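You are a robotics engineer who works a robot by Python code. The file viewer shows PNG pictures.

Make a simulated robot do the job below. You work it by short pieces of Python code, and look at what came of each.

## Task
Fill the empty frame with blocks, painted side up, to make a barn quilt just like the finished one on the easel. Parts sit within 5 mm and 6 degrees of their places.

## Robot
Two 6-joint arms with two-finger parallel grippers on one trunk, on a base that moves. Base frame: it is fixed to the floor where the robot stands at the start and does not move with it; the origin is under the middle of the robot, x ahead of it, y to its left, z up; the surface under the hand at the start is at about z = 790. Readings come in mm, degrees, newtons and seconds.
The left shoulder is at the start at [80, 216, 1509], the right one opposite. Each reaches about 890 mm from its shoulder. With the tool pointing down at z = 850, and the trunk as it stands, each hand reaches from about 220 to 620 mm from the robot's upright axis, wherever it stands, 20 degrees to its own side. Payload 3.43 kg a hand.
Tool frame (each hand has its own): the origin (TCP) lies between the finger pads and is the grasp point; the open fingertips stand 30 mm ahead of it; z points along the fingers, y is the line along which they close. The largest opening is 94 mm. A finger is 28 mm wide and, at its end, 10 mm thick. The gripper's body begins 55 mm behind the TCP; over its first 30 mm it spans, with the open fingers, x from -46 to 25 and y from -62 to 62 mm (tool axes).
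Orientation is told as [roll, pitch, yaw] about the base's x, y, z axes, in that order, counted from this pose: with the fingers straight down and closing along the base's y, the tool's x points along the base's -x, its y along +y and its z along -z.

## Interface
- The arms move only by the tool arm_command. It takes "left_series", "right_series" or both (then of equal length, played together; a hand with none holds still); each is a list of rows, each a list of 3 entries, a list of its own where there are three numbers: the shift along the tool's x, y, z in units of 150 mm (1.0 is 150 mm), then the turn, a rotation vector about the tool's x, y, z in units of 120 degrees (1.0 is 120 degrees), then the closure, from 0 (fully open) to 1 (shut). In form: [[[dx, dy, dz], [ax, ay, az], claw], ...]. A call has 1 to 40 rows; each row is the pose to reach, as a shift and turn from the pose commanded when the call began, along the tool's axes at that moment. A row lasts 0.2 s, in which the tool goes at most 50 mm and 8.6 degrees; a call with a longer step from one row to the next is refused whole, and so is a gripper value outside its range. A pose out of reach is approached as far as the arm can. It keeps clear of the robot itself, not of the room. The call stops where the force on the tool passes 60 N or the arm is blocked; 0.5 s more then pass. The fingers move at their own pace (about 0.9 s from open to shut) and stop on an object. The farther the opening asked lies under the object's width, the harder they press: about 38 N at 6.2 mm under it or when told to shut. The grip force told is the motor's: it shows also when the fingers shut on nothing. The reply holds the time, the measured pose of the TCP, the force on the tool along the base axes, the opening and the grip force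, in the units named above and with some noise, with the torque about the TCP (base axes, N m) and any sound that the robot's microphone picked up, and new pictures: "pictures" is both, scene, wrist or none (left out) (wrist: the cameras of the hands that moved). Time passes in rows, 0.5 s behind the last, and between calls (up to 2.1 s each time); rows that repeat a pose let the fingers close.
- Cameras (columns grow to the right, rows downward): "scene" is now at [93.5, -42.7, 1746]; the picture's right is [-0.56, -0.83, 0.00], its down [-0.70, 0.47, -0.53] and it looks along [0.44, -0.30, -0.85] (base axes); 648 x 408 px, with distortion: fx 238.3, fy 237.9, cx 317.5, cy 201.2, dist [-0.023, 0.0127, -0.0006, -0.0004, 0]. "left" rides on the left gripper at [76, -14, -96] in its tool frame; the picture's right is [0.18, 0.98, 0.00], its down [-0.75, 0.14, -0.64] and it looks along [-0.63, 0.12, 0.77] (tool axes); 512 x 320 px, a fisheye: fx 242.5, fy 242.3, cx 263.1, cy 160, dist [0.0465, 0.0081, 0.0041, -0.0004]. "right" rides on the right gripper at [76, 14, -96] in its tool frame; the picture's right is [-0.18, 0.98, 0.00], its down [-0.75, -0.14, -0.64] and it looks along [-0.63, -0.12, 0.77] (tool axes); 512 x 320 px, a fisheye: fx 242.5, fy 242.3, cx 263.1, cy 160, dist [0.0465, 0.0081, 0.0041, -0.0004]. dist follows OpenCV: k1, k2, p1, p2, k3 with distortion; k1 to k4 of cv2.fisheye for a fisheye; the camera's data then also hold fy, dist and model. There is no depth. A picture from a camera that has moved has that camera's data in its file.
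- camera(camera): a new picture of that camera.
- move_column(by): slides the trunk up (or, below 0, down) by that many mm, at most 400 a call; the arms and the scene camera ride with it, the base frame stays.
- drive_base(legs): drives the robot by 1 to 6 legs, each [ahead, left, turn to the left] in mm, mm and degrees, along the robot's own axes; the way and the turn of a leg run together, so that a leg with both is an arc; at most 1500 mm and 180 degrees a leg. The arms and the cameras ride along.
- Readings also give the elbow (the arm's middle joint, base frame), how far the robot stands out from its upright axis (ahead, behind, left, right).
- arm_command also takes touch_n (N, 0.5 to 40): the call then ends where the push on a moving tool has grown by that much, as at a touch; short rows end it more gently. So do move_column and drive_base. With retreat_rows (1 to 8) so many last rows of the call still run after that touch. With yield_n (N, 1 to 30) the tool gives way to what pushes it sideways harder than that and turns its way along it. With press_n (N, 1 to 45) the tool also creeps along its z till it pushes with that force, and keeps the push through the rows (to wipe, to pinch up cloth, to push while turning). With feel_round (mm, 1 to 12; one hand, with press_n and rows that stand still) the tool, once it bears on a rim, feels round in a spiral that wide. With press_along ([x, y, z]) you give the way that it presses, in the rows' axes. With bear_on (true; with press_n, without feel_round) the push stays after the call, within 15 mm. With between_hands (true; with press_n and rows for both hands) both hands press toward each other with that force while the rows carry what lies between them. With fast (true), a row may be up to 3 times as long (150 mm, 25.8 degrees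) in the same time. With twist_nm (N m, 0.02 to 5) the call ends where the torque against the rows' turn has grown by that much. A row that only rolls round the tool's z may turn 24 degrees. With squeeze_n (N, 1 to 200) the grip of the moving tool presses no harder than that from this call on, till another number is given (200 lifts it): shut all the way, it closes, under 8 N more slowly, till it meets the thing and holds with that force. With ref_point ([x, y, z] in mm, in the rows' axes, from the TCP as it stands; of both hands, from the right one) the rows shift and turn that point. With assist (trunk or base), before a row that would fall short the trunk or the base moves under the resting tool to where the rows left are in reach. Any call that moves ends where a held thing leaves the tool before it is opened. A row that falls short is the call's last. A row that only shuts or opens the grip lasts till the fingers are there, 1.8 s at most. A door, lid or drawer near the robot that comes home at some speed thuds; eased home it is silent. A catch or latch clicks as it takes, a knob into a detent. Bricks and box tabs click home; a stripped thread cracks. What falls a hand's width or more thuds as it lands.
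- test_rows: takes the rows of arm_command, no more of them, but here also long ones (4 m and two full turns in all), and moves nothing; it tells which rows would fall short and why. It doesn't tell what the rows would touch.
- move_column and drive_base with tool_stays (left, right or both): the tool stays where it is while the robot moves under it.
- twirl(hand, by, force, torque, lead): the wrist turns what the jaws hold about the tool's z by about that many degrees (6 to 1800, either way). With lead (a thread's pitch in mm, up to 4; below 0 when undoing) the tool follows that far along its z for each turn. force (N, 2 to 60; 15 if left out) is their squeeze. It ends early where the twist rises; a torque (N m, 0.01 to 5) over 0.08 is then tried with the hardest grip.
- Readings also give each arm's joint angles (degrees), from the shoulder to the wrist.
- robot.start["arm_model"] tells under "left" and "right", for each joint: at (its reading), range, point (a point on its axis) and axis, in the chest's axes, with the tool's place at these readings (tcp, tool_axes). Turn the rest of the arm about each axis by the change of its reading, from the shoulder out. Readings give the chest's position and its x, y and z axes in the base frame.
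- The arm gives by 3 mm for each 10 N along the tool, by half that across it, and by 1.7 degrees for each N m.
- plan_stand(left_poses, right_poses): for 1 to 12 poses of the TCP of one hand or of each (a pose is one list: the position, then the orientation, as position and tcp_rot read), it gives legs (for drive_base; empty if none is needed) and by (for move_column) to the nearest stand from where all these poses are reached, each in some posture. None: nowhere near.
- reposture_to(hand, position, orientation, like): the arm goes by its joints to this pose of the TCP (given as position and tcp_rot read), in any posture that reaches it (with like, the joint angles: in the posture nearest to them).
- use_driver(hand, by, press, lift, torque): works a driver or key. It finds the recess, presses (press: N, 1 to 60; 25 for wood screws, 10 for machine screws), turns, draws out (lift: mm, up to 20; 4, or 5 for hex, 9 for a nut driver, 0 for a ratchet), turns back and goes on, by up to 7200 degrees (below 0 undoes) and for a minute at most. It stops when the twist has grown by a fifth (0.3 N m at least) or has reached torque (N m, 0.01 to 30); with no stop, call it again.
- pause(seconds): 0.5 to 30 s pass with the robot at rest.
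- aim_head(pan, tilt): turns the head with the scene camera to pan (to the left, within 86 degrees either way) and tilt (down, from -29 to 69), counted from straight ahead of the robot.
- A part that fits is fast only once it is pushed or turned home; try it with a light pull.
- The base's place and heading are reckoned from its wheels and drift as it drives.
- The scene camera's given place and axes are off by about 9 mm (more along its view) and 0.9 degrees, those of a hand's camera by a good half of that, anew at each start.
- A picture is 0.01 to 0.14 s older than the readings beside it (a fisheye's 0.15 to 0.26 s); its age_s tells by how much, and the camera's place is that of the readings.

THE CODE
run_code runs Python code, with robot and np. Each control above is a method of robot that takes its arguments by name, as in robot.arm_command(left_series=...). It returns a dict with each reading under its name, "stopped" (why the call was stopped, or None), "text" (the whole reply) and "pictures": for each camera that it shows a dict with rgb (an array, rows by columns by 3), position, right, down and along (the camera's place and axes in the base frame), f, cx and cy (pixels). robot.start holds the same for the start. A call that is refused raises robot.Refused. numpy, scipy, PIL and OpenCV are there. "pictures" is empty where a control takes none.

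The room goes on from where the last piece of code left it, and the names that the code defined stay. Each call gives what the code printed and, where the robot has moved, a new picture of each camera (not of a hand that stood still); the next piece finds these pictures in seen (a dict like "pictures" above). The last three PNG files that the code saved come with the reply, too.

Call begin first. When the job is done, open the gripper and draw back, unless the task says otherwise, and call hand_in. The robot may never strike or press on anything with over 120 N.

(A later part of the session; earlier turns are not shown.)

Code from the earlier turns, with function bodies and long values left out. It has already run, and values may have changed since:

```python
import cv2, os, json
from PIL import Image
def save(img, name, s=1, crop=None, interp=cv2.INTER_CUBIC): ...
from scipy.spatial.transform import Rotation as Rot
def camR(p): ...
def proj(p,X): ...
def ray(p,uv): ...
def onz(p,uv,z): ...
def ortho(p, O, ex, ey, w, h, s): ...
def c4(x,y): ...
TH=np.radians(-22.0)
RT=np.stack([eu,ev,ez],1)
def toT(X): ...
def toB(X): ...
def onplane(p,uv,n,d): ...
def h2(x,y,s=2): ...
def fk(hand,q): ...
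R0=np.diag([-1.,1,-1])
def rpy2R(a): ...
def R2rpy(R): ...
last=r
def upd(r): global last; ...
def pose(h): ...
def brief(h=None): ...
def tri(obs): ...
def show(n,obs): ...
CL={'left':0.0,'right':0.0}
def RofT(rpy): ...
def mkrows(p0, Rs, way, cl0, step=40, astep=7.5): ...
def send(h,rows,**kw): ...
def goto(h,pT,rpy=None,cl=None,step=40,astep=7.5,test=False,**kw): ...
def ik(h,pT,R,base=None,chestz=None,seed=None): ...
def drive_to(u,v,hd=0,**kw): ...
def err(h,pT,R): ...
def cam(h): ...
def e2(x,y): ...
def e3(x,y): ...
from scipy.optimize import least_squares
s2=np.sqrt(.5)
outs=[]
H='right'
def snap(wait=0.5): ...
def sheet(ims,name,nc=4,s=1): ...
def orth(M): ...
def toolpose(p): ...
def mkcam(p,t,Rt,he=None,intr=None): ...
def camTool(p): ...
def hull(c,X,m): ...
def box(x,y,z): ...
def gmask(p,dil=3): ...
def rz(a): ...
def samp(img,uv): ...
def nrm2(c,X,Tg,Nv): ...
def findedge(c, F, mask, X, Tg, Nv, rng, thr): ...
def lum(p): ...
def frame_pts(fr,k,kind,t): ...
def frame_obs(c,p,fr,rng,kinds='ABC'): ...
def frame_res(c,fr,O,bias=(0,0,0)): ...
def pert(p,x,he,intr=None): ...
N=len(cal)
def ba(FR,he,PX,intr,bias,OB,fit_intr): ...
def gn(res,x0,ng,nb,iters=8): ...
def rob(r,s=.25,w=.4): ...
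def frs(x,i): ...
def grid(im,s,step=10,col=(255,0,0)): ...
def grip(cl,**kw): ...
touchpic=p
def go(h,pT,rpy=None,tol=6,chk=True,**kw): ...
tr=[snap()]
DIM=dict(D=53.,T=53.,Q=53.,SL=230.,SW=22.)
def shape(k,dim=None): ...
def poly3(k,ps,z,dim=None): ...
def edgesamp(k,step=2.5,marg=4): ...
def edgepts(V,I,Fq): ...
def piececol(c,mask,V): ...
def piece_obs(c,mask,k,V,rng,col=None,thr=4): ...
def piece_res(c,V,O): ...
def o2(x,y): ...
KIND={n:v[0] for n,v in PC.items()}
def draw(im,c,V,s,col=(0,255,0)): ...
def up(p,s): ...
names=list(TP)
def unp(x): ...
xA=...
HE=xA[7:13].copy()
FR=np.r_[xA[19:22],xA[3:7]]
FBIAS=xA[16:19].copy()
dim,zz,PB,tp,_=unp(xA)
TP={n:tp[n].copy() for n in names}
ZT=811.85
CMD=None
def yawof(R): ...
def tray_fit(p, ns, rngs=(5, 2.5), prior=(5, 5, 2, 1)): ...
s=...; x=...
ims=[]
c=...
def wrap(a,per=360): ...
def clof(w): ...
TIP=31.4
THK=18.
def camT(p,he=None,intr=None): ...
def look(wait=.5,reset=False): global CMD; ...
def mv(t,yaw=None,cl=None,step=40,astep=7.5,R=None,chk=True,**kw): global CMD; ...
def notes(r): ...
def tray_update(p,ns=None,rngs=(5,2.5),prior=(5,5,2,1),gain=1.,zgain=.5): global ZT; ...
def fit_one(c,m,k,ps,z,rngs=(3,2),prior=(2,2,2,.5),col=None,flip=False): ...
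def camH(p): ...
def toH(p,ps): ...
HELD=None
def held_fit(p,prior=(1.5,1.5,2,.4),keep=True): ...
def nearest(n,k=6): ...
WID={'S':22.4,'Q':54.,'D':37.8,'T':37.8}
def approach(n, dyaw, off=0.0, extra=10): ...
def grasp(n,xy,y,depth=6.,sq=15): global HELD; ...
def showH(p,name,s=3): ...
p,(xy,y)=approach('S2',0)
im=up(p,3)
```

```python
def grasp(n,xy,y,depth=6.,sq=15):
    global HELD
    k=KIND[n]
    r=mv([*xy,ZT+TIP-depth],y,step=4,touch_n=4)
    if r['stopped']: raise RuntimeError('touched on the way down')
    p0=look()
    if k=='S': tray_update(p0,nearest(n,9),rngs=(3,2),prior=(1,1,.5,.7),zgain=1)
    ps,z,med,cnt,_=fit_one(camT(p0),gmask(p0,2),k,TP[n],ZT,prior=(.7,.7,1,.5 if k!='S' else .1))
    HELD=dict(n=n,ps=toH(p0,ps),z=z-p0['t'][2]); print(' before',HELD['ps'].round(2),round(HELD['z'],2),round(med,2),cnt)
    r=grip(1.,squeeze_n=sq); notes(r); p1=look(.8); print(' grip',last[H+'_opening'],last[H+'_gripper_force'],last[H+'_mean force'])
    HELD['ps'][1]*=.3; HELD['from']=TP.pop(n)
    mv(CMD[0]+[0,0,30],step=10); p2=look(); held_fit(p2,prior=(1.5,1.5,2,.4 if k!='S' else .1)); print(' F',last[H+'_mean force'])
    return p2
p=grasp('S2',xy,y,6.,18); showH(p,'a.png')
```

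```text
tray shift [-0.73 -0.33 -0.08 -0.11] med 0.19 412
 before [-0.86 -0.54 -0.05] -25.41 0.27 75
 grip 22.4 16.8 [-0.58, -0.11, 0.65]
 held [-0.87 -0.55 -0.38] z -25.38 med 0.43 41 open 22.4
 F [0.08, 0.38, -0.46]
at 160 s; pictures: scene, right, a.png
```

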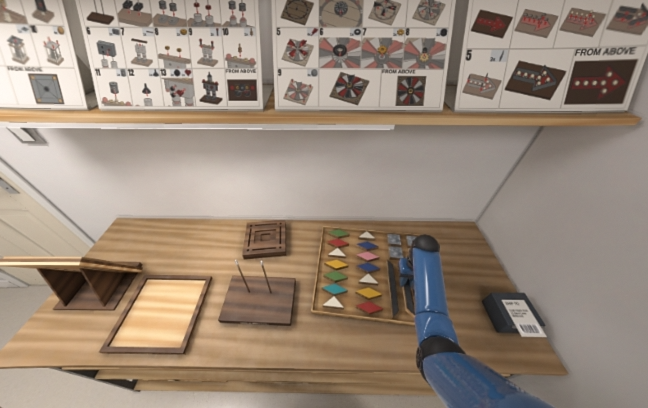

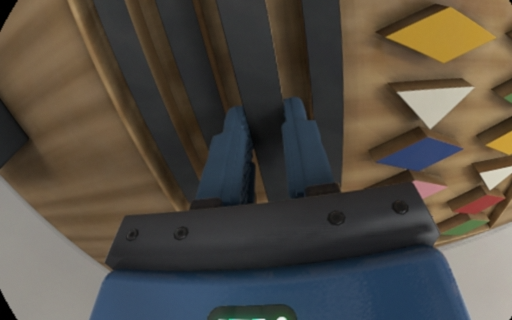

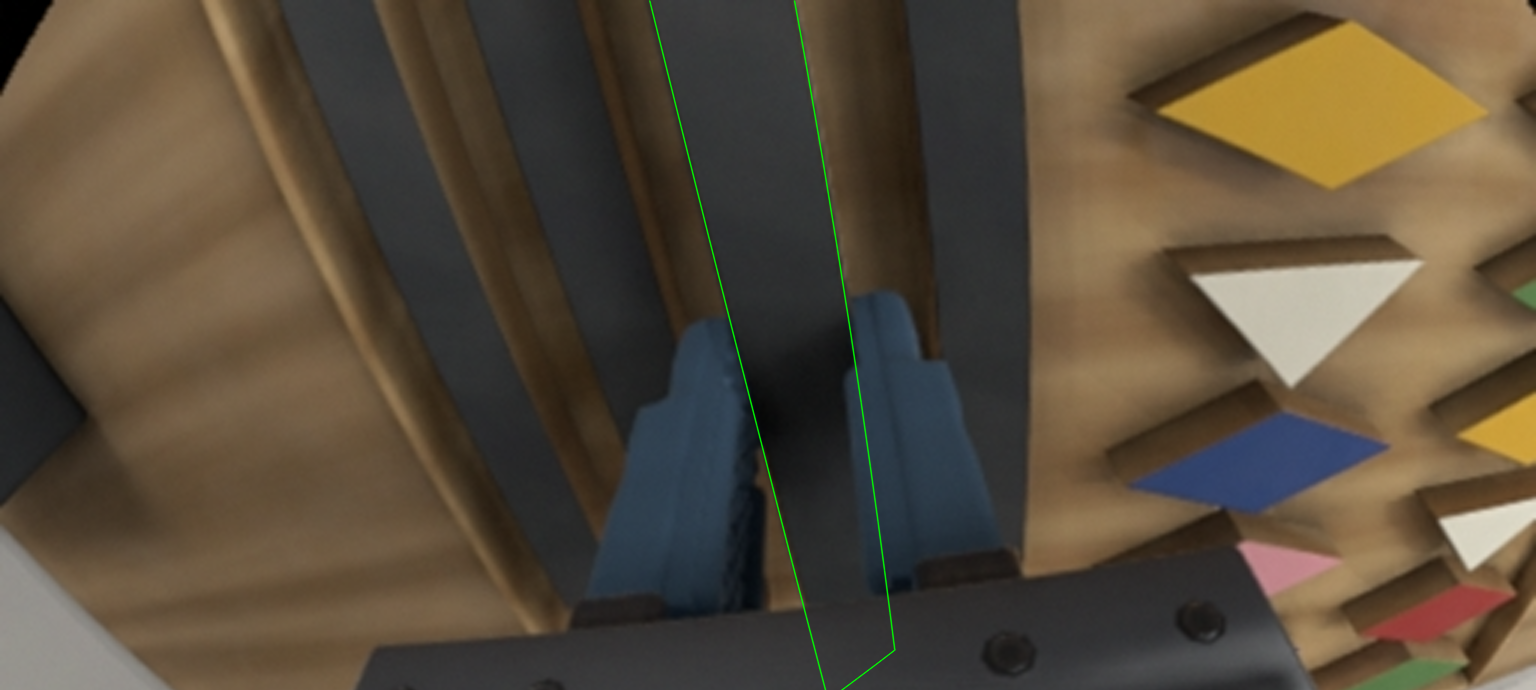

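```python
PL={}   # placed pieces: pose in the frame's own axes (x away from the robot, y left)
def F2T(ps,fr=None):
    fr=FR if fr is None else fr; return np.r_[rz(fr[2])[:2,:2]@np.asarray(ps[:2])+fr[:2],ps[2]+fr[2]]
def T2F(ps,fr=None):
    fr=FR if fr is None else fr; return np.r_[rz(-fr[2])[:2,:2]@(np.asarray(ps[:2])-fr[:2]),ps[2]-fr[2]]
def prism_mask(c,V,m):
    n=len(V); E=np.concatenate([V[i]+np.linspace(0,1,14)[:,None]*(V[(i+1)%n]-V[i]) for i in range(n)])
    for i in range(n):
        A=V[i]+np.linspace(0,1,14)[:,None]*(V[(i+1)%n]-V[i]); uv=proj(c,np.r_[A,A[::-1]-[0,0,THK]])
        if (uv>-2000).all(): cv2.fillPoly(m,[(uv*16).astype(np.int32)],1,shift=4)
    uv=proj(c,E); uv=uv[(uv>-2000).all(1)]
    if len(uv)>2: cv2.fillPoly(m,[(uv*16).astype(np.int32)],1,shift=4)
def dil(m,d): return cv2.dilate(m,cv2.getStructuringElement(cv2.MORPH_ELLIPSE,(2*d+1,2*d+1)))
def occl(p):
    m=gmask(p,3); h=p.get('held')
    if h:
        m2=np.zeros_like(m); prism_mask(camH(p),poly3(KIND[h['n']],h['ps'],h['z']),m2); m|=dil(m2,3)
    return m
_look=look
def look(wait=.5,reset=False):
    p=_look(wait,reset); p['held']=None if HELD is None else dict(HELD); p['placed']=list(PL); return p
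def frame_obs2(c,p,fr,rng,m,kinds='ABC'):
    F=lum(p); O=[]; t=np.arange(-112,112.1,3.5)
    for k in range(4):
        R=rz(fr[2]+90*k); dc=(c['position']-[fr[0],fr[1],0])@R[:,0]; todo=[]
        has=any(KIND[n]=='S' and (rz(90*k)[:2,0]@PL[n][:2])>80 for n in p['placed'])
        if 'A' in kinds and not has: todo.append(('floor' if dc<fr[3]/2 else 'top',1,12,'A'))
        if 'B' in kinds and not has and dc<fr[3]/2-60: todo.append(('top',-1,5,'B'))
        if 'C' in kinds and dc<fr[3]/2+fr[4]-3: todo.append(('out',-1,6,'C'))
        for kind,sg,thr,lab in todo:
            X,Tg,Nv=frame_pts(fr,k,kind,t)
            uv,n,ok,gm=findedge(c,F,m,X,Tg,Nv*sg,rng if lab!='B' else min(rng,2),thr)
            if ok.sum()>3: O.append((k,kind,t[ok],uv[ok],n[ok],lab))
    return O
def frx(x,fr=None): fr=FR if fr is None else fr; return fr+np.r_[x[:3],0,0,x[3],x[3]]
def scene_obs(c,p,fr,rng,pl=None):
    pl=PL if pl is None else pl
    m=occl(p); m2=np.zeros_like(m); Vs={n:poly3(KIND[n],F2T(pl[n],fr),fr[5]+THK) for n in p['placed']}
    for V in Vs.values(): prism_mask(c,V,m2)
    OF=frame_obs2(c,p,fr,rng,m|dil(m2,1),'ABC' if rng<3.1 else 'AC')
    OP={n:piece_obs(c,m,KIND[n],V,rng) for n,V in Vs.items()}
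    return OF,{n:o for n,o in OP.items() if o is not None}
def scene_res(c,fr,O,pl=None):
    pl=PL if pl is None else pl
    return np.concatenate([frame_res(c,fr,O[0],FBIAS)]+[piece_res(c,poly3(KIND[n],F2T(pl[n],fr),fr[5]+THK),o)+PB[KIND[n]] for n,o in O[1].items()])
def scene_fit(p,rngs=(3,2),prior=(1,1,.3,.7)):
    c=camT(p); x=np.zeros(4)
    for rng in rngs:
        O=scene_obs(c,p,frx(x),rng)
        s=least_squares(lambda x:np.r_[rob(scene_res(c,frx(x),O),.25,.35),x/np.array(prior)],x); x=s.x
    r=scene_res(c,frx(x),O); sd=np.sqrt(np.diag(np.linalg.inv(s.jac.T@s.jac)))
    return x,sd,float(np.median(np.abs(r))),len(r)
def frame_update(p,rngs=(3,2),prior=(1,1,.3,.7),gain=1.):
    global FR
    x,sd,med,cnt=scene_fit(p,rngs,prior); p['fr']=frx(x); FR=frx(x*gain)
    print(' frame',FR[[0,1,2,5]].round(2),'shift',x.round(2),'sd',sd.round(2),'med',round(med,2),cnt); return x,sd,med,cnt
def frame_coarse(p,rad=90):
    global FR
    c=camT(p); m=occl(p); best=None; W=300+2*rad; h=FR[3]/2+FR[4]
    a=np.abs(np.arange(300)-149.5); A,B=np.meshgrid(a,a); Dm=np.maximum(A,B)
    for da in np.arange(-6,6.1,1):
        R=rz(FR[2]+da); O=[FR[0],FR[1],FR[6]]
        L=ortho(c,O,-R[:,1],-R[:,0],W,W,1).astype(np.float32).mean(2)
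        v=(ortho(dict(c,rgb=(1-m).astype(np.uint8)*255),O,-R[:,1],-R[:,0],W,W,1)>250).astype(np.float32)
        L=np.log(L+10); sc=0; cnt=0
        for side in range(4):
            X,Y=np.meshgrid(np.arange(300)-149.5,np.arange(300)-149.5); d,t=[(X,Y),(-X,Y),(Y,X),(-Y,X)][side]
            To=((d>h+1)&(d<h+5)&(np.abs(t)<h)).astype(np.float32); Ti=((d<h-1)&(d>h-5)&(np.abs(t)<h)).astype(np.float32)
            cc=lambda I,T:cv2.matchTemplate(I,T,cv2.TM_CCORR)
            no,ni=cc(v,To),cc(v,Ti); sc=sc+np.clip(cc(L*v,To)/(no+1)-cc(L*v,Ti)/(ni+1),-.5,.45)*np.clip((np.minimum(no,ni)-50)/250,0,1)
        i,j=np.unravel_index(np.argmax(sc),sc.shape)
        sv=sc[i,j]-.002*abs(da)
        if best is None or sv>best[0]: best=(sv,da,-(i-rad)*R[:2,0]-(j-rad)*R[:2,1])
    print(' coarse',np.round(best[0],2),best[1],best[2].round(1)); FR[:2]+=best[2]; FR[2]+=best[1]
def showF(p,name,s=3,extra=()):
    c=camT(p); fr=p.get('fr',FR); im=up(p,s)
    for d,z in ((fr[3]/2,fr[6]),(fr[3]/2+fr[4],fr[6])):
        draw(im,c,np.array([[d,d,0],[-d,d,0],[-d,-d,0],[d,-d,0]])@rz(fr[2]).T+[fr[0],fr[1],z],s,(0,255,255))
    for n in p['placed']: draw(im,c,poly3(KIND[n],F2T(PL[n],fr),fr[5]+THK),s)
    for k,ps in extra: draw(im,c,poly3(k,F2T(ps,fr),fr[5]+THK),s,(255,0,255))
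    if p['held']: draw(im,camH(p),poly3(KIND[p['held']['n']],p['held']['ps'],p['held']['z']),s,(255,255,0))
    Image.fromarray(im[:int(230*s)]).save(name)
def baseT():
    b=last['robot x, y, heading']; return np.r_[toT([b[0],b[1],0])[:2],b[2]-np.degrees(TH)]
def drive_path(pts,hd=0):
    b=baseT(); cur=b[:2]; legs=[]
    for q in pts:
        d=rz(-b[2])[:2,:2]@(np.array(q)-cur); cur=np.array(q,float)
        if np.linalg.norm(d)>3: legs.append([float(d[0]),float(d[1]),0.])
    if not legs: return
    if abs(hd-b[2])>.7: legs[-1][2]=float(np.clip(hd-b[2],-4,4))
    r=upd(robot.drive_base(legs=legs)); notes(r)
    if r['stopped']: print(r['text']); look(reset=True); raise RuntimeError('drive stopped')
    print(' base',baseT().round(1))
b=baseT(); mv([b[0]+440,b[1]-216,890],0,step=30)
drive_path([(40,b[1]),(40,480)]); p=look(1.,reset=True); held_fit(p,prior=(1.5,1.5,2,.1),keep=False)
mv([FR[0]-45,FR[1]-10,955],0,step=30); p=look(); frame_coarse(p); frame_update(p,(5,3,2),(8,8,2,1.5)); showF(p,'a.png')
```

```text
base [ 41.1 472.5  -0.8]
 held [-0.87 -0.41 -0.16] z -25.32 med 0.56 42 open 22.4
 coarse 0.67 0.0 [ 3. -4.]
 frame [588.42 282.04  -1.52 798.51] shift [ 1.07 -0.35 -0.81 -0.98] sd [0.18 0.06 0.05 0.11] med 0.08 362
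at 170 s; pictures: scene, right, left, a.png
```

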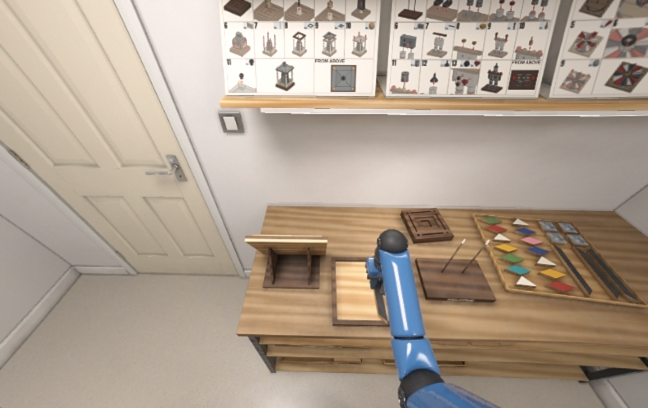

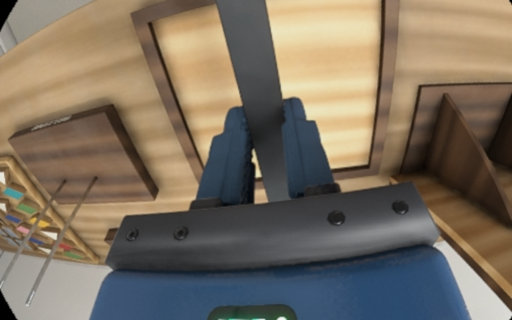

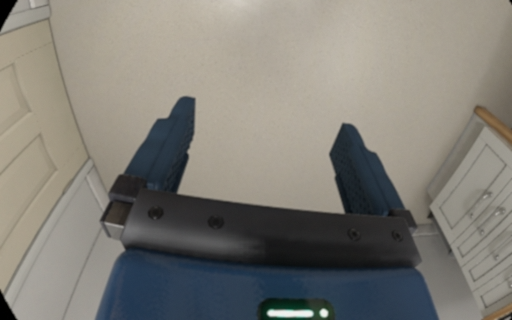

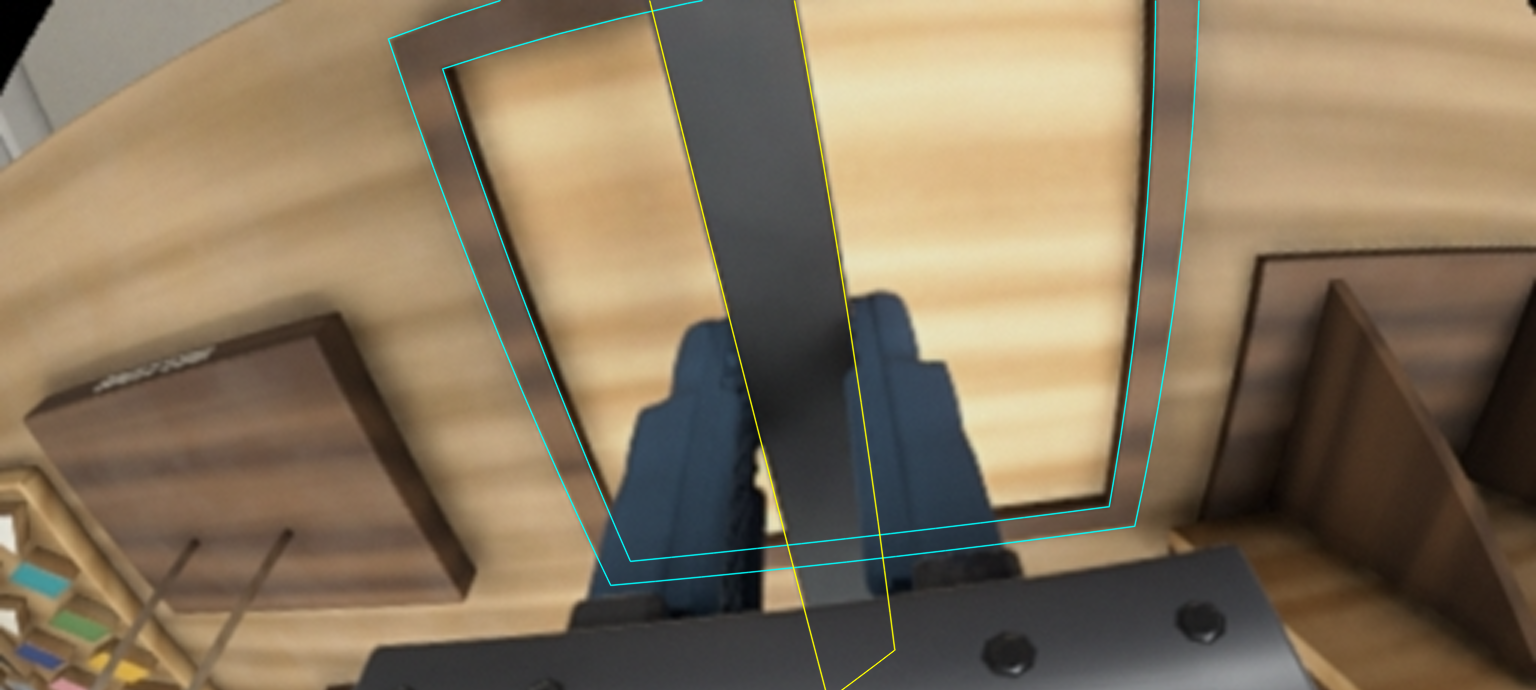

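```python
DIM['SW']=22.9; DIM['SL']=233.
AP=55.55; HS=118.6-.25-DIM['SW']/2
def pol(r,a): return [r*np.cos(np.radians(a)),r*np.sin(np.radians(a))]
SLOT={}
for nm,a in (('far',0),('left',90),('near',180),('right',270)):
    SLOT['S_'+nm]=np.r_[pol(HS,a),wrap(a+90)]
    hT=DIM['T']/np.sqrt(2); g=AP-54.; inr=DIM['T']*(1-s2)
    ic=AP*(1+s2)-AP*(1-s2)            # incentre of the cell
    SLOT['T_'+nm]=np.r_[pol(ic+inr-hT/2,a),wrap(a+90)]
for nm,a in (('fl',45),('nl',135),('nr',225),('fr',315)): SLOT['Q_'+nm]=np.r_[pol(AP*(.5+s2)*np.sqrt(2),a),0]
COLS=['blue','green','red','yellow']
for i in range(8):
    a=22.5+45*i; SLOT[f'D{i}_{COLS[i%4]}']=np.r_[pol(AP*np.cos(np.pi/8),a),wrap(a)]
def poly2(k,ps): return poly3(k,ps,0)[:,:2]
def sep(A,B):
    best=-1e9
    for Pq,Qq in ((A,B),(B,A)):
        e=np.roll(Pq,-1,0)-Pq; n=np.c_[e[:,1],-e[:,0]]/np.linalg.norm(e,axis=1)[:,None]
        best=max(best,((Qq[None]-Pq[:,None])*n[:,None]).sum(2).min(1).max())
    return best
for a in ('S_far','T_far','Q_fl','D0_blue'):
    print(a,SLOT[a].round(1),{b:round(sep(poly2(a[0],SLOT[a]),poly2(b[0],SLOT[b])),2) for b in SLOT if b!=a and sep(poly2(a[0],SLOT[a]),poly2(b[0],SLOT[b]))<2.7})
RGB=dict(blue=(40,60,140),green=(70,130,60),red=(170,40,40),yellow=(220,165,40),S=(50,50,50),T=(235,230,215),Q=(140,145,150))
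im=np.full((750,750,3),200,np.uint8)
for a,ps in SLOT.items():
    V=poly2(a[0],ps); cv2.fillPoly(im,[(np.c_[375-3*V[:,1],375-3*V[:,0]]*16).astype(np.int32)],RGB[a.split('_')[1] if a[0]=='D' else a[0]],cv2.LINE_AA,4)
Image.fromarray(np.hstack([im,outs[1][17:767,17:767]])).save('b.png')
def toolfor(tgt,bottom):
    # tool pose that puts the held piece at tgt (frame axes), its underside 'bottom' above the floor
    T=F2T(tgt); y=wrap(T[2]-HELD['ps'][2]); xy=T[:2]-rz(y)[:2,:2]@HELD['ps'][:2]
    return np.r_[xy,FR[5]+bottom+THK-HELD['z']],y
def heldF(p):
    y=yawof(p['R']); X=p['t']+p['R']@R0.T@np.r_[HELD['ps'][:2],HELD['z']]
    return T2F(np.r_[X[:2],y+HELD['ps'][2]],p['fr']),X[2]-THK-p['fr'][5]
def gaps(k,ps,skip=None):
    V=poly2(k,ps); g={n:round(sep(V,poly2(KIND[n],PL[n])),1) for n in PL if n!=skip}; g={n:v for n,v in g.items() if v<4}
    w=FR[3]/2-np.abs(V).max()
    if w<4: g['wall']=round(w,1)
    return g
def measure(tgt,hf=True,gain=.6):
    p=look()
    if hf: held_fit(p,prior=(1,1,1,.3 if KIND[HELD['n']]!='S' else .05))
    frame_update(p,gain=gain); ps,b=heldF(p); e=np.r_[ps[:2]-tgt[:2],wrap(ps[2]-tgt[2])]
    print('  err',e.round(2),'bottom',round(b,1),gaps(KIND[HELD['n']],ps),'F',last[H+'_mean force']); return p,e,b
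def servo(tgt,bottom,tol=.45,atol=.35,n=4,hf=True):
    for i in range(n+1):
        p,e,b=measure(tgt,hf)
        if (np.linalg.norm(e[:2])<tol and abs(e[2])<atol) or i==n: break
        d=-rz(FR[2])[:2,:2]@e[:2]; da=-e[2]; y=yawof(CMD[1])
        d=d-(rz(y+da)[:2,:2]-rz(y)[:2,:2])@HELD['ps'][:2]
        mv(CMD[0]+np.r_[d*.8,0],y+da*.9)
    return p,e,b
held_fit(p,prior=(1.5,1.5,2,.05))
tgt=SLOT['S_right']+[0,1.5,0]
t,y=toolfor(tgt,50); mv(t,y,step=25); measure(tgt)
t,y=toolfor(tgt,12); mv(t,y,step=15); p,e,b=servo(tgt,12,.6,.15); showF(p,'a.png')
```

```text
S_far [106.9   0.   90. ] {'T_far': np.float64(1.24), 'S_left': np.float64(2.62), 'S_right': np.float64(2.62), 'Q_fl': np.float64(1.4), 'Q_fr': np.float64(1.4), 'D0_blue': np.float64(2.42), 'D7_yellow': np.float64(2.42)}
T_far [75.3  0.  90. ] {'S_far': np.float64(1.24), 'Q_fl': np.float64(2.27), 'Q_fr': np.float64(2.27), 'D0_blue': np.float64(1.36), 'D7_yellow': np.float64(1.36)}
Q_fl [67.1 67.1  0. ] {'S_far': np.float64(1.4), 'T_far': np.float64(2.27), 'S_left': np.float64(1.4), 'T_left': np.float64(2.27), 'D0_blue': np.float64(1.53), 'D1_green': np.float64(1.53)}
D0_blue [47.4 19.6 22.5] {'S_far': np.float64(2.42), 'T_far': np.float64(1.36), 'Q_fl': np.float64(1.53), 'D1_green': np.float64(1.49), 'D2_red': np.float64(2.54), 'D3_yellow': np.float64(2.54), 'D4_blue': np.float64(1.49), 'D5_green': np.float64(2.54), 'D6_red': np.float64(2.54), 'D7_yellow': np.float64(1.49)}
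 held [-0.87 -0.28 -0.04] z -25.38 med 0.11 42 open 22.4
 held [-0.87 -0.46 -0.26] z -25.38 med 0.22 41 open 22.4
 frame [588.15 282.51  -1.52 799.34] shift [-0.45  0.79 -0.01  1.39] sd [0.23 0.1  0.09 0.14] med 0.1 237
  err [ 0.39 -1.19 -0.19] bottom 48.8 {'wall': np.float64(0.2)} F [0.76, -0.03, -0.27]
 held [-0.87 -0.05  0.14] z -25.38 med 0.25 42 open 22.4
 frame [588.55 282.2   -1.47 799.78] shift [ 0.67 -0.52  0.1   0.73] sd [0.49 0.11 0.16 0.21] med 0.1 133
  err [-1.17  0.58  0.18] bottom 11.4 {'wall': np.float64(1.0)} F [0.14, -0.2, -0.37]
 held [-0.87  0.05  0.26] z -25.38 med 0.25 43 open 22.4
 frame [588.87 282.19  -1.48 799.96] shift [ 0.53 -0.02 -0.03  0.29] sd [0.49 0.11 0.16 0.21] med 0.11 130
  err [0.08 0.12 0.29] bottom 11.1 {'wall': np.float64(1.3)} F [-0.37, 0.52, -0.59]
 held [-0.87  0.07  0.28] z -25.38 med 0.25 43 open 22.4
 frame [588.53 282.13  -1.44 800.03] shift [-0.57 -0.1   0.08  0.13] sd [0.5  0.11 0.16 0.21] med 0.11 128
  err [-0.19  0.27  0.2 ] bottom 10.8 {'wall': np.float64(1.6)} F [-0.02, 0.38, -0.63]
 held [-0.87  0.07  0.26] z -25.38 med 0.25 43 open 22.4
 frame [588.17 281.93  -1.35 800.01] shift [-0.6  -0.33  0.15 -0.04] sd [0.5  0.11 0.17 0.21] med 0.09 130
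  err [ 0.13  0.5  -0.28] bottom 10.9 {'wall': np.float64(1.7)} F [0.39, -0.05, -0.33]
 held [-0.87  0.07  0.26] z -25.38 med 0.26 43 open 22.4
 frame [588.13 281.94  -1.34 799.66] shift [-0.06  0.01  0.   -0.58] sd [0.49 0.11 0.16 0.21] med 0.1 132
  err [ 0.93 -0.3  -0.23] bottom 11.6 {'wall': np.float64(1.0)} F [0.22, 0.43, -0.4]
at 178 s; pictures: scene, right, b.png, a.png
```

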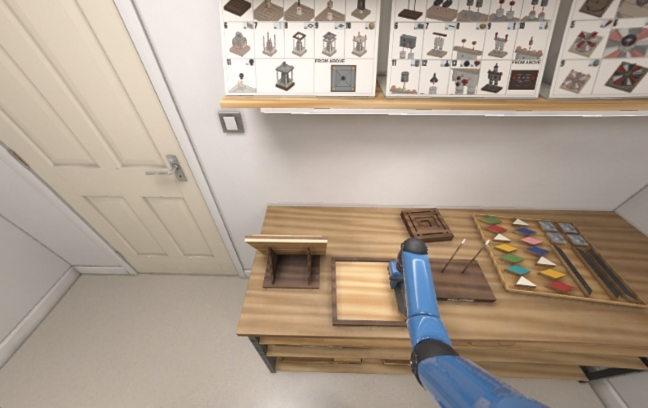

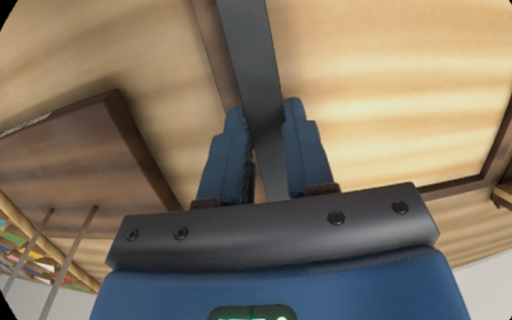

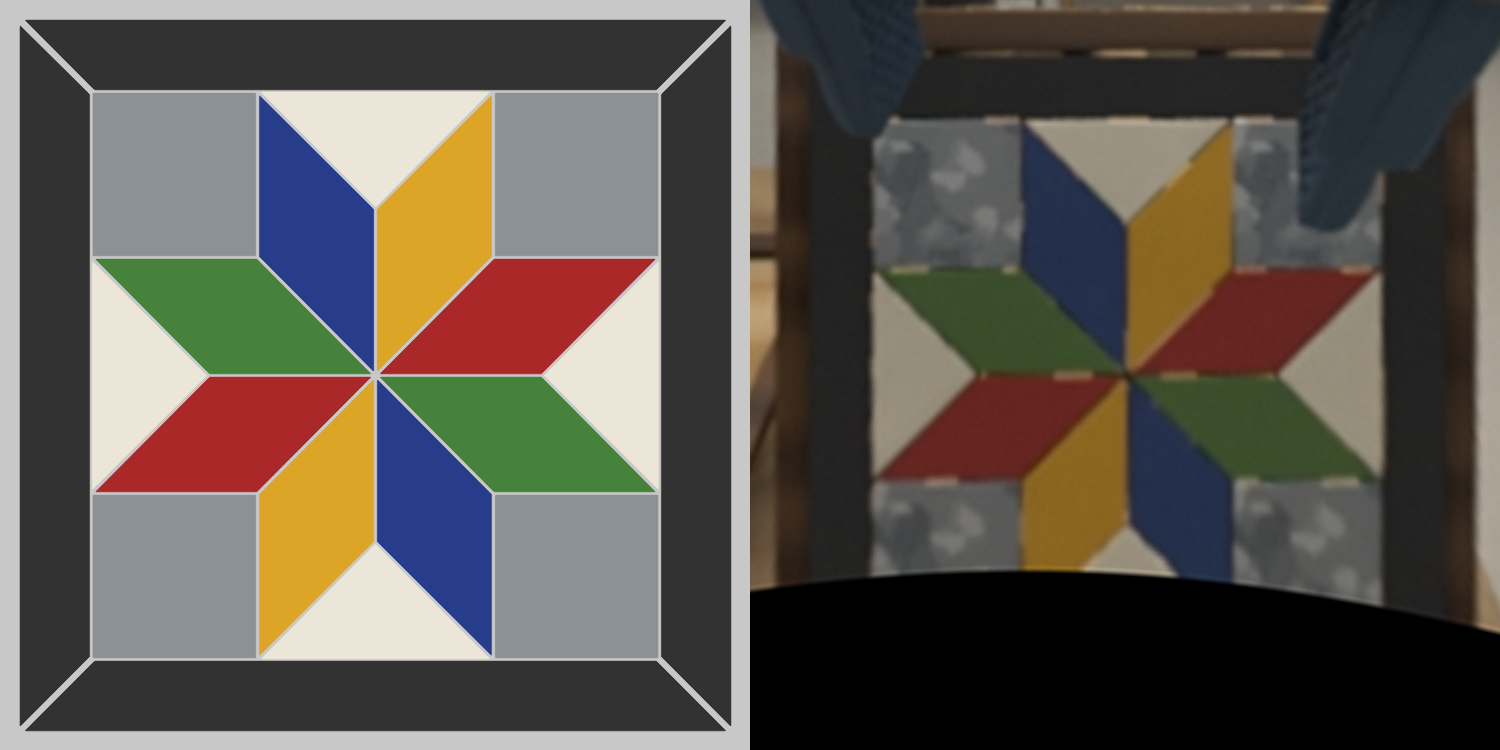

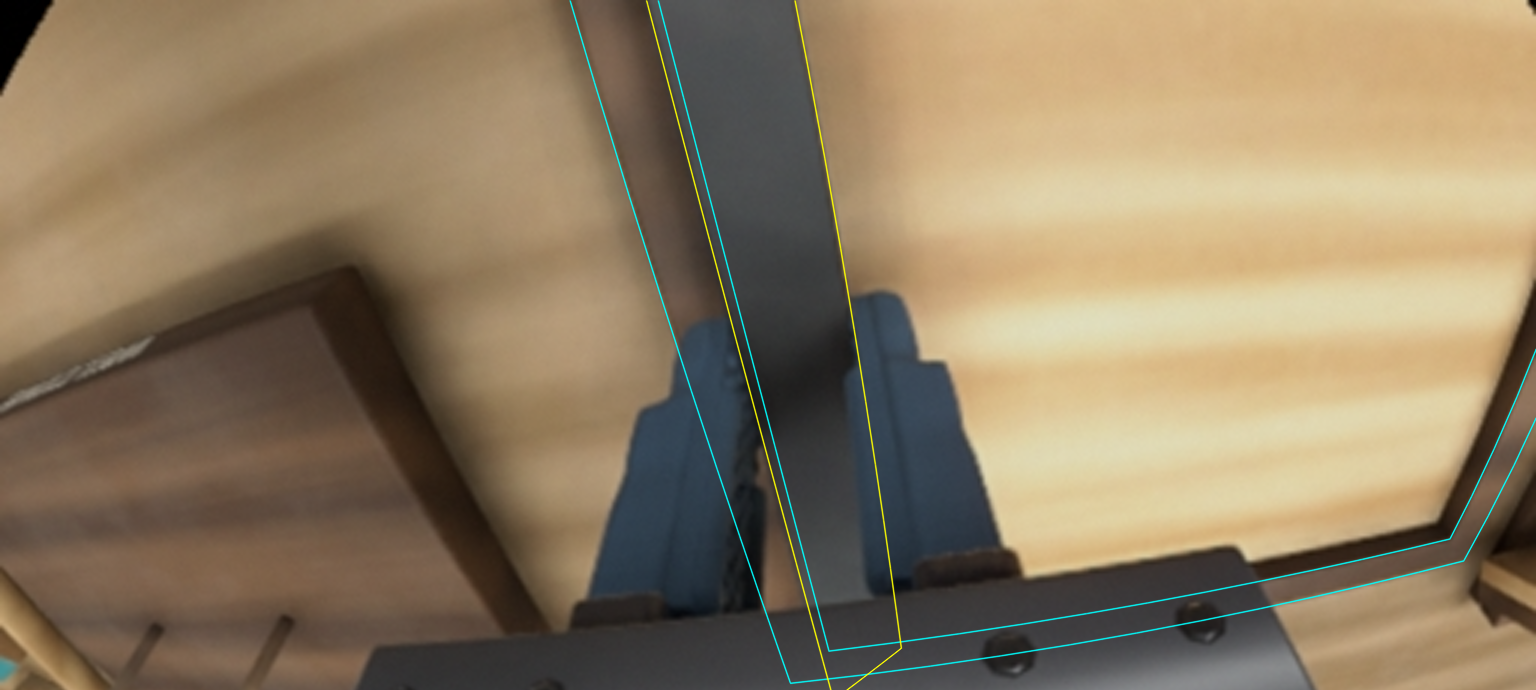

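```python
HELD['ps'][1:]=[-.28,-.04]
r=mv(CMD[0]+[-.4,0.3,-10.3],yawof(CMD[1])+.3,step=1.5,touch_n=2.5); p,e,b=measure(tgt,False)
tgt=SLOT['S_right']
r=mv(CMD[0]+[0,-e[1]-1.5-.3,0],step=.6,touch_n=2.5); p,e,b=measure(tgt,False); showF(p,'a.png')
```

```text
frame [587.96 282.1   -1.35 799.63] shift [-0.29  0.26 -0.01 -0.05] sd [0.53 0.11 0.17 0.22] med 0.08 113
  err [ 0.81 -0.7  -0.23] bottom 1.2 {'wall': np.float64(0.6)} F [-0.49, -0.01, -1.05]
 frame [587.95 282.2   -1.33 799.91] shift [-0.02  0.17  0.03  0.47] sd [0.54 0.11 0.18 0.23] med 0.09 111
  err [ 0.68 -0.19 -0.23] bottom 0.8 {'wall': np.float64(-0.4)} F [0.16, -0.07, -0.32]
at 181 s; pictures: scene, right, a.png
```

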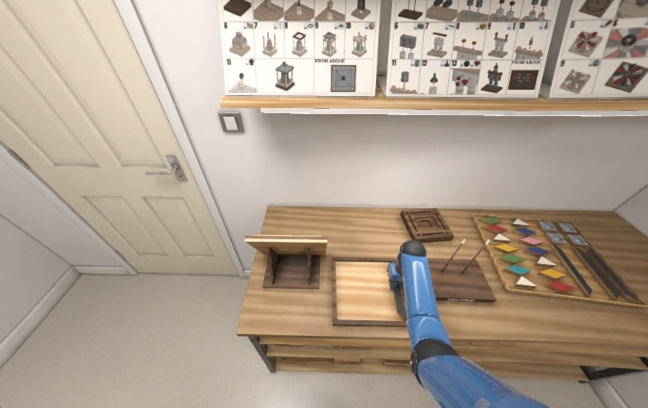

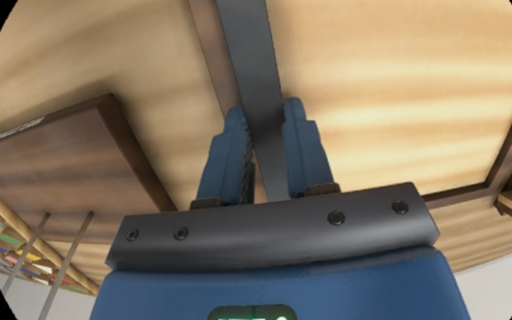

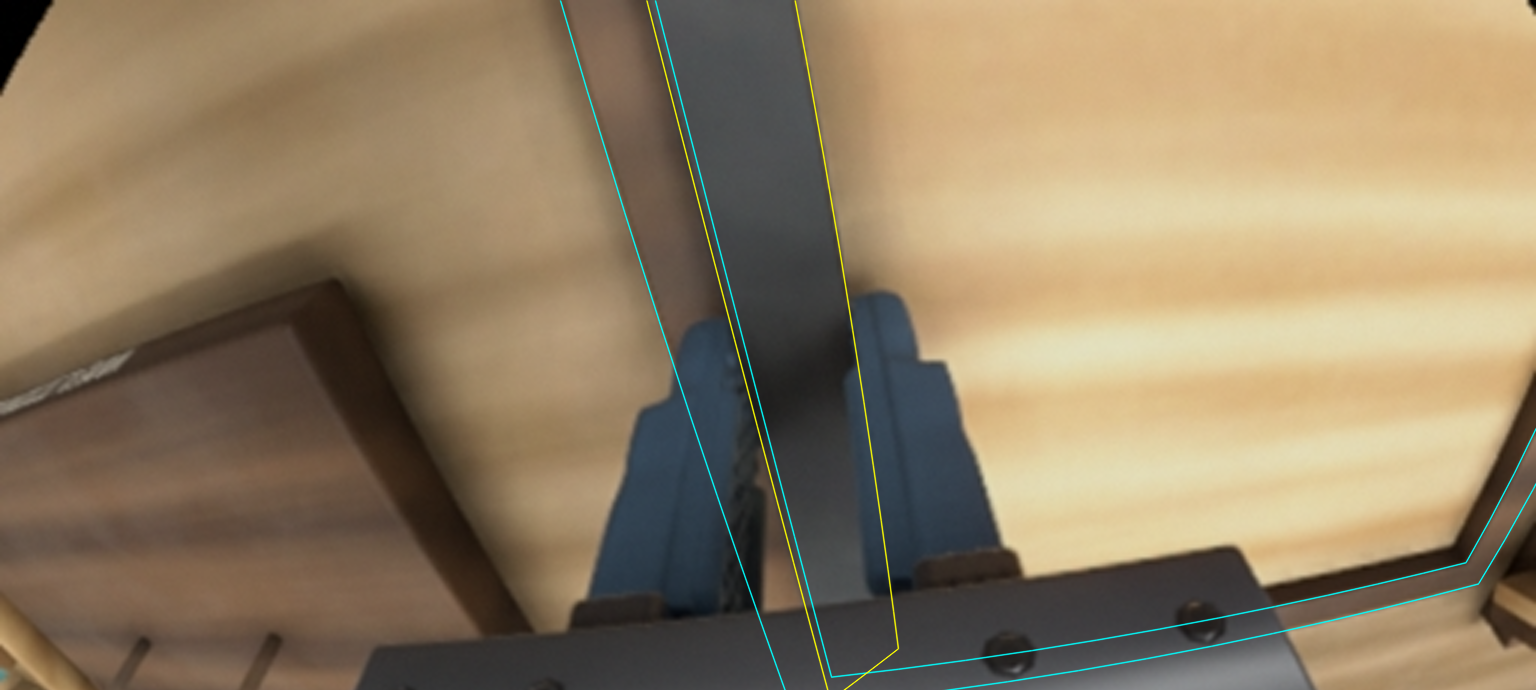

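```python
for i in range(4):
    r=mv(CMD[0]+[-.3 if i==0 else 0,-.6,0]); p,e,b=measure(tgt,False); print(last['right_torque'])
    if last['right_mean force'] and toT(last['right_mean force'])[1]>1.2: break
```

```text
frame [587.68 281.92  -1.33 799.62] shift [-0.45 -0.46  0.   -0.5 ] sd [0.53 0.11 0.17 0.23] med 0.09 112
  err [ 0.63 -0.26 -0.26] bottom 1.3 {'wall': np.float64(-0.5)} F [0.85, 1.69, -0.85]
[0.08, -0.02, -0.01]
at 182 s; pictures: scene
```

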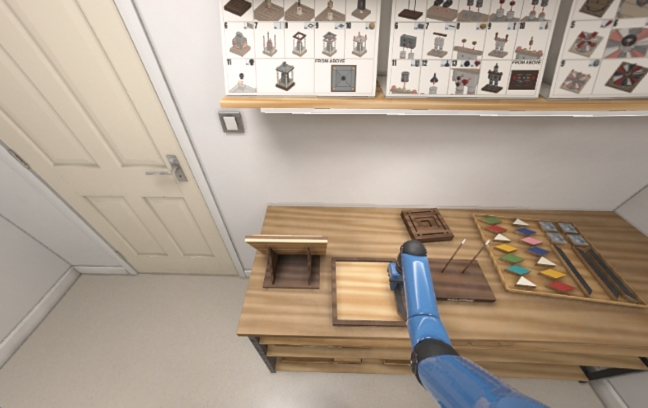

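```python
def release(p,extra=7):
    global HELD
    n=HELD['n']; ps,b=heldF(p)
    r=grip(clof(last[H+'_opening']+extra)); notes(r); r=upd(robot.pause(seconds=.5)); notes(r)
    PL[n]=ps; HELD=None
    mv(CMD[0]+[0,0,14],step=7); return n
def scene_ba(pics,free,rngs=(3,2),sig=(1.5,1.5,1.5),dims=False):
    global FR
    fr=FR.copy(); nf=len(free); x=np.zeros(3*nf+6*len(pics))
    def pl_(x): d=dict(PL); d.update({n:PL[n]+x[3*j:3*j+3] for j,n in enumerate(free)}); return d
    def cm(p,d): return mkcam(p,p['t']+d[:3],Rot.from_rotvec(np.radians(d[3:])).as_matrix()@p['R'])
    frs_=[p.get('fr',fr) for p in pics]
    for rng in rngs:
        Os=[scene_obs(cm(p,x[3*nf+6*i:3*nf+6*i+6]),p,frs_[i],rng,pl_(x)) for i,p in enumerate(pics)]
        def res(x):
            pl=pl_(x); o=[]
            for i,p in enumerate(pics):
                d=x[3*nf+6*i:3*nf+6*i+6]; o.append(np.r_[rob(scene_res(cm(p,d),frs_[i],Os[i],pl),.25,.35),d[:3]/1.,d[3:]/[.06,.06,.3]])
            o.append(x[:3*nf]/np.tile(sig,nf)); return o
        x,sd,cost=gn(res,x,3*nf,6,3)
    new=pl_(x)
    for j,n in enumerate(free):
        PL[n]=new[n]; sl=WHERE.get(n)
        e=PL[n]-SLOT[sl]; e[2]=wrap(e[2],{'S':360,'T':360,'D':180,'Q':90}[KIND[n]])
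        cnt=sum(len(O[1][n][0]) for O in Os if n in O[1])
        print(f' {n:8s}{sl:10s} moved',x[3*j:3*j+3].round(2),'off slot',e.round(2),'sd',sd[3*j:3*j+3].round(2),'pts',cnt)
    for j,n in enumerate(free[-1:]): print('   gaps',{a:float(b) for a,b in gaps(KIND[n],PL[n],n).items()})
def topview(p,s=3.2):
    fr=p.get('fr',FR); R=rz(fr[2]); return ortho(camT(p),[fr[0],fr[1],fr[5]+THK],-R[:,1],-R[:,0],290,290,s)
WHERE={}
def survey(free,views=None,name='a.png'):
    pics=[]
    for (du,dv,z,y) in (views or [(-15,-25,935,0),(20,-30,945,90)]):
        mv([FR[0]+du,FR[1]+dv,z],y,cl=0,step=35); p=look(); frame_update(p,(4,2),(2,2,.5,1)); pics.append(p)
    scene_ba(pics,free)
    Image.fromarray(np.hstack([topview(p,2.7) for p in pics])).save(name); return pics
r=mv(CMD[0]+[-.4,.1,-1.2],step=.6,touch_n=2.5); p,e,b=measure(tgt,False)
WHERE['S2']='S_right'; release(p); mv(CMD[0]+[0,0,25]); SV=survey(['S2'])
```

```text
STOPPED stopped in row 3 (right hand): the force on the tool changed by as much as was asked; the commanded pose now lies on the row's line, as far along as the tool got
 frame [588.1  282.21  -1.41 799.67] shift [ 0.7   0.48 -0.13  0.08] sd [0.53 0.11 0.17 0.23] med 0.09 112
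  err [ 0.47 -0.32 -0.16] bottom 0.5 {'wall': np.float64(-0.4)} F [0.87, 2.62, -0.72]
 frame [589.03 281.84  -1.49 799.31] shift [ 0.93 -0.37 -0.08 -0.35] sd [0.16 0.07 0.06 0.12] med 0.12 397
 frame [589.47 281.7   -1.61 798.86] shift [ 0.44 -0.14 -0.12 -0.45] sd [0.07 0.14 0.06 0.11] med 0.11 413
 S2      S_right    moved [0.24 0.43 0.23] off slot [0.71 0.11 0.07] sd [0.38 0.14 0.12] pts 123
   gaps {'wall': 0.2}
at 193 s; pictures: scene, right, a.png
```

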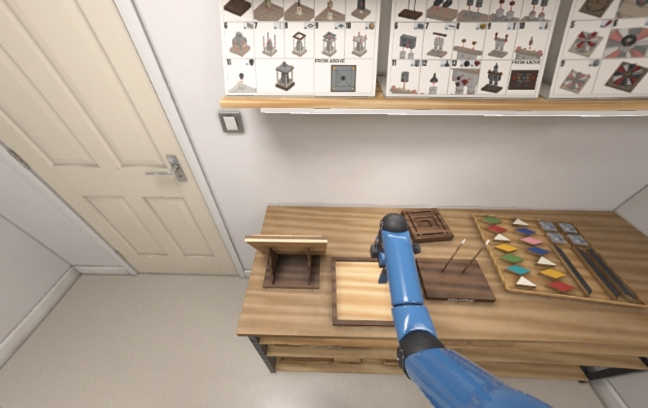

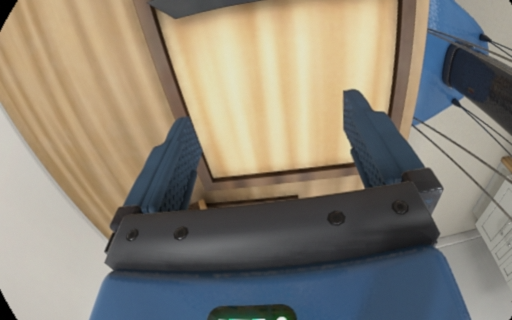

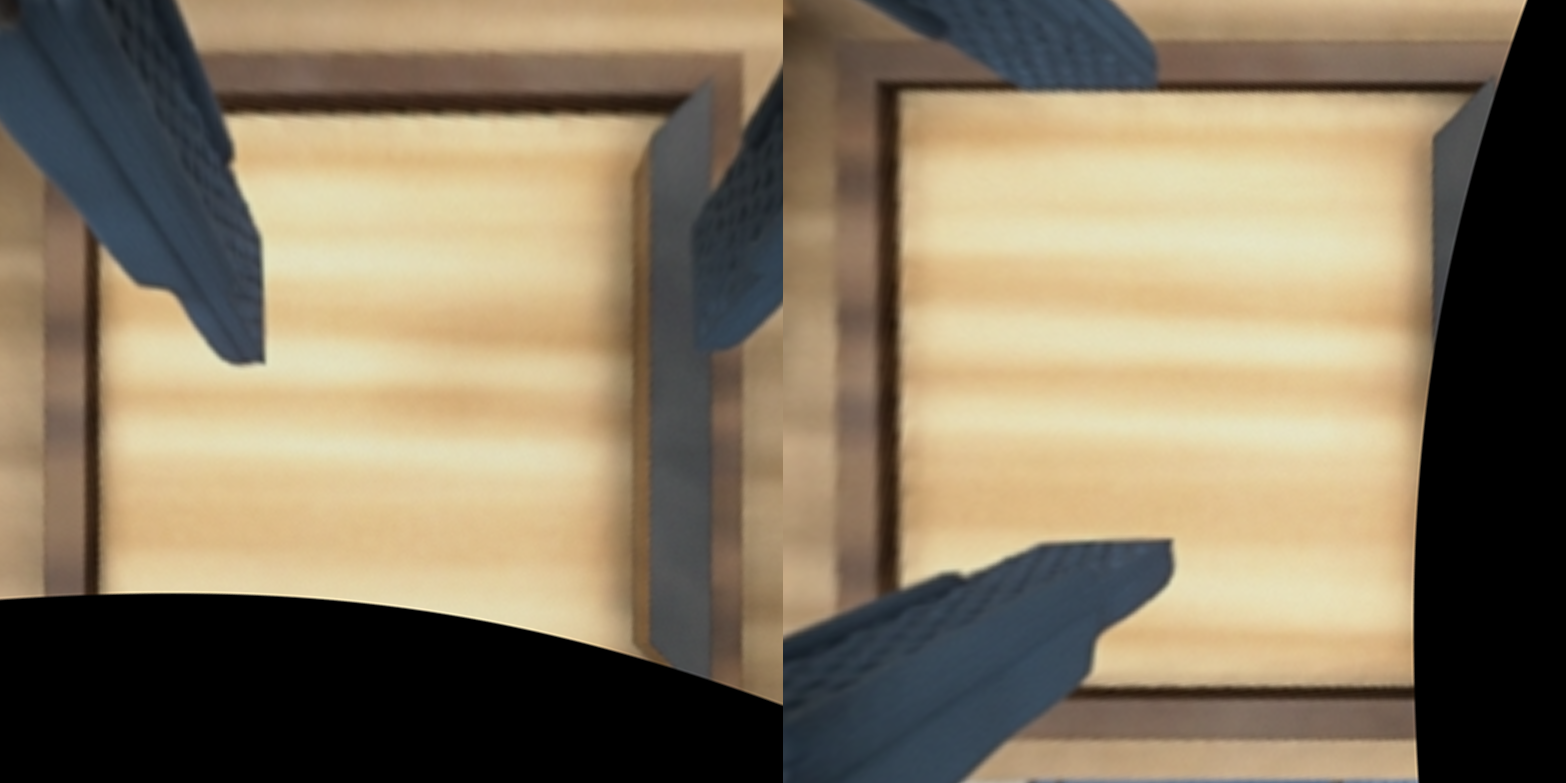

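```python
G=np.zeros(3)   # nominal table axes -> odometry table axes
def Gap(q): return rz(G[2])[:2,:2]@np.array(q[:2],float)+G[:2]
def Ginv(q): return rz(-G[2])[:2,:2]@(np.array(q[:2],float)-G[:2])
def delta(a,b):  # rigid map taking pose a to pose b
    th=b[2]-a[2]; return np.r_[b[:2]-rz(th)[:2,:2]@a[:2],th]
def app(d,ps): return np.r_[rz(d[2])[:2,:2]@ps[:2]+d[:2],ps[2]+d[2]]
# the drift seen on the last trip
d=delta(np.array([584.4,286.43,-.71]),FR[:3]); G=app(d,G)
for n in TP: TP[n]=app(d,TP[n])
def carry(z=890,yaw=0):
    b=baseT(); xy=b[:2]+rz(b[2])[:2,:2]@[440,-216]; mv([*xy,z],b[2]+yaw,step=35)
def column(z):
    dz=z-last['chest position'][2]
    if abs(dz)>8:
        r=upd(robot.move_column(by=float(dz))); notes(r)
        if r['stopped']: print(r['text']); raise RuntimeError('column')
        look(reset=True)
def to_tray(n,ub=110,dv=0):
    global G,FR
    if CMD[0][2]<885: mv([*CMD[0][:2],890])
    carry(); b=Ginv(baseT()); q=Ginv(TP[n]); v=float(np.clip(q[1]+216+dv,-470,-100))
    drive_path([Gap((min(b[0],60),v)),Gap((ub,v))],G[2]); look(.8,reset=True)
    a=TP[n].copy(); u=min(TP[n][0]-20,Gap((ub+620,q[1]))[0])
    mv([u,TP[n][1],935],G[2],cl=.3,step=35); p=look(); x,med,cnt=tray_update(p,None,(9,5,2.5),(10,10,2,1.5),zgain=1)
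    if med>.35 or cnt<80:
        showT(p,'a.png'); raise RuntimeError('tray fit doubtful')
    d=delta(a,TP[n]); G=app(d,G); FR[:3]=app(d,FR[:3]); return p
def showT(p,name,s=3):
    im=up(p,s)
    for n in TP: draw(im,camT(p),poly3(KIND[n],TP[n],ZT),s)
    Image.fromarray(im[:int(230*s)]).save(name)
def to_frame(v=476,ub=40):
    global G
    mv([*CMD[0][:2],max(890,CMD[0][2])]); carry(); b=Ginv(baseT())
    drive_path([Gap((ub,b[1])),Gap((ub,v))],G[2]); look(.8,reset=True)
    a=FR[:3].copy(); mv([FR[0]-50,FR[1]-10,950],FR[2],step=30); p=look(); frame_coarse(p); x,sd,med,cnt=frame_update(p,(5,3,2),(8,8,2,1.5))
    if med>.3 or cnt<120: showF(p,'a.png'); raise RuntimeError('frame fit doubtful')
    if np.linalg.norm(FR[:2]-a[:2])>25 or abs(FR[2]-a[2])>3.5: showF(p,'a.png'); raise RuntimeError('frame has moved')
    d=delta(a,FR[:3]); G=app(d,G)
    for n in TP: TP[n]=app(d,TP[n])
    if HELD: held_fit(p,prior=(1.5,1.5,2,.3 if KIND[HELD['n']]!='S' else .05))
    return p
def survey(free,views=None,name='a.png'):
    pics=[]
    for (du,dv,z,y) in (views or [(0,-60,950,90),(-58,0,950,0)]):
        mv([FR[0]+du,FR[1]+dv,z],y,cl=0,step=35); p=look(); frame_update(p,(4,2),(2,2,.5,1)); pics.append(p)
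    scene_ba(pics,free)
    Image.fromarray(np.hstack([topview(p,2.7) for p in pics])).save(name); return pics
mv([FR[0]-58,FR[1],950],0); p=look(); frame_update(p,(4,2),(2,2,.5,1)); scene_ba(SV+[p],['S2'])
p=to_tray('S1'); showT(p,'a.png')
p,(xy,y)=approach('S1',180,off=-35); showT(p,'b.png'); print(xy,y)
```

```text
frame [588.86 281.91  -1.6  799.29] shift [-0.61  0.22  0.01  0.43] sd [0.12 0.09 0.06 0.12] med 0.12 399
 S2      S_right    moved [-0.01 -0.12 -0.06] off slot [ 0.7  -0.02  0.02] sd [0.32 0.12 0.09] pts 199
   gaps {'wall': 0.2}
 base [ 112.9 -318.8   -0.9]
 tray shift [ 2.48 -0.87 -0.23  0.38] med 0.15 757
 tray shift [-1.03 -0.64 -0.12  0.12] med 0.18 463
 own [ 0.4  -0.04 -0.1 ] 0.32 107
 tray shift [ 0.32 -0.04 -0.02 -0.49] med 0.17 268
[ 631.2585397  -556.67832163] -8.363355329514434
at 210 s; pictures: scene, right, left, a.png, b.png
```

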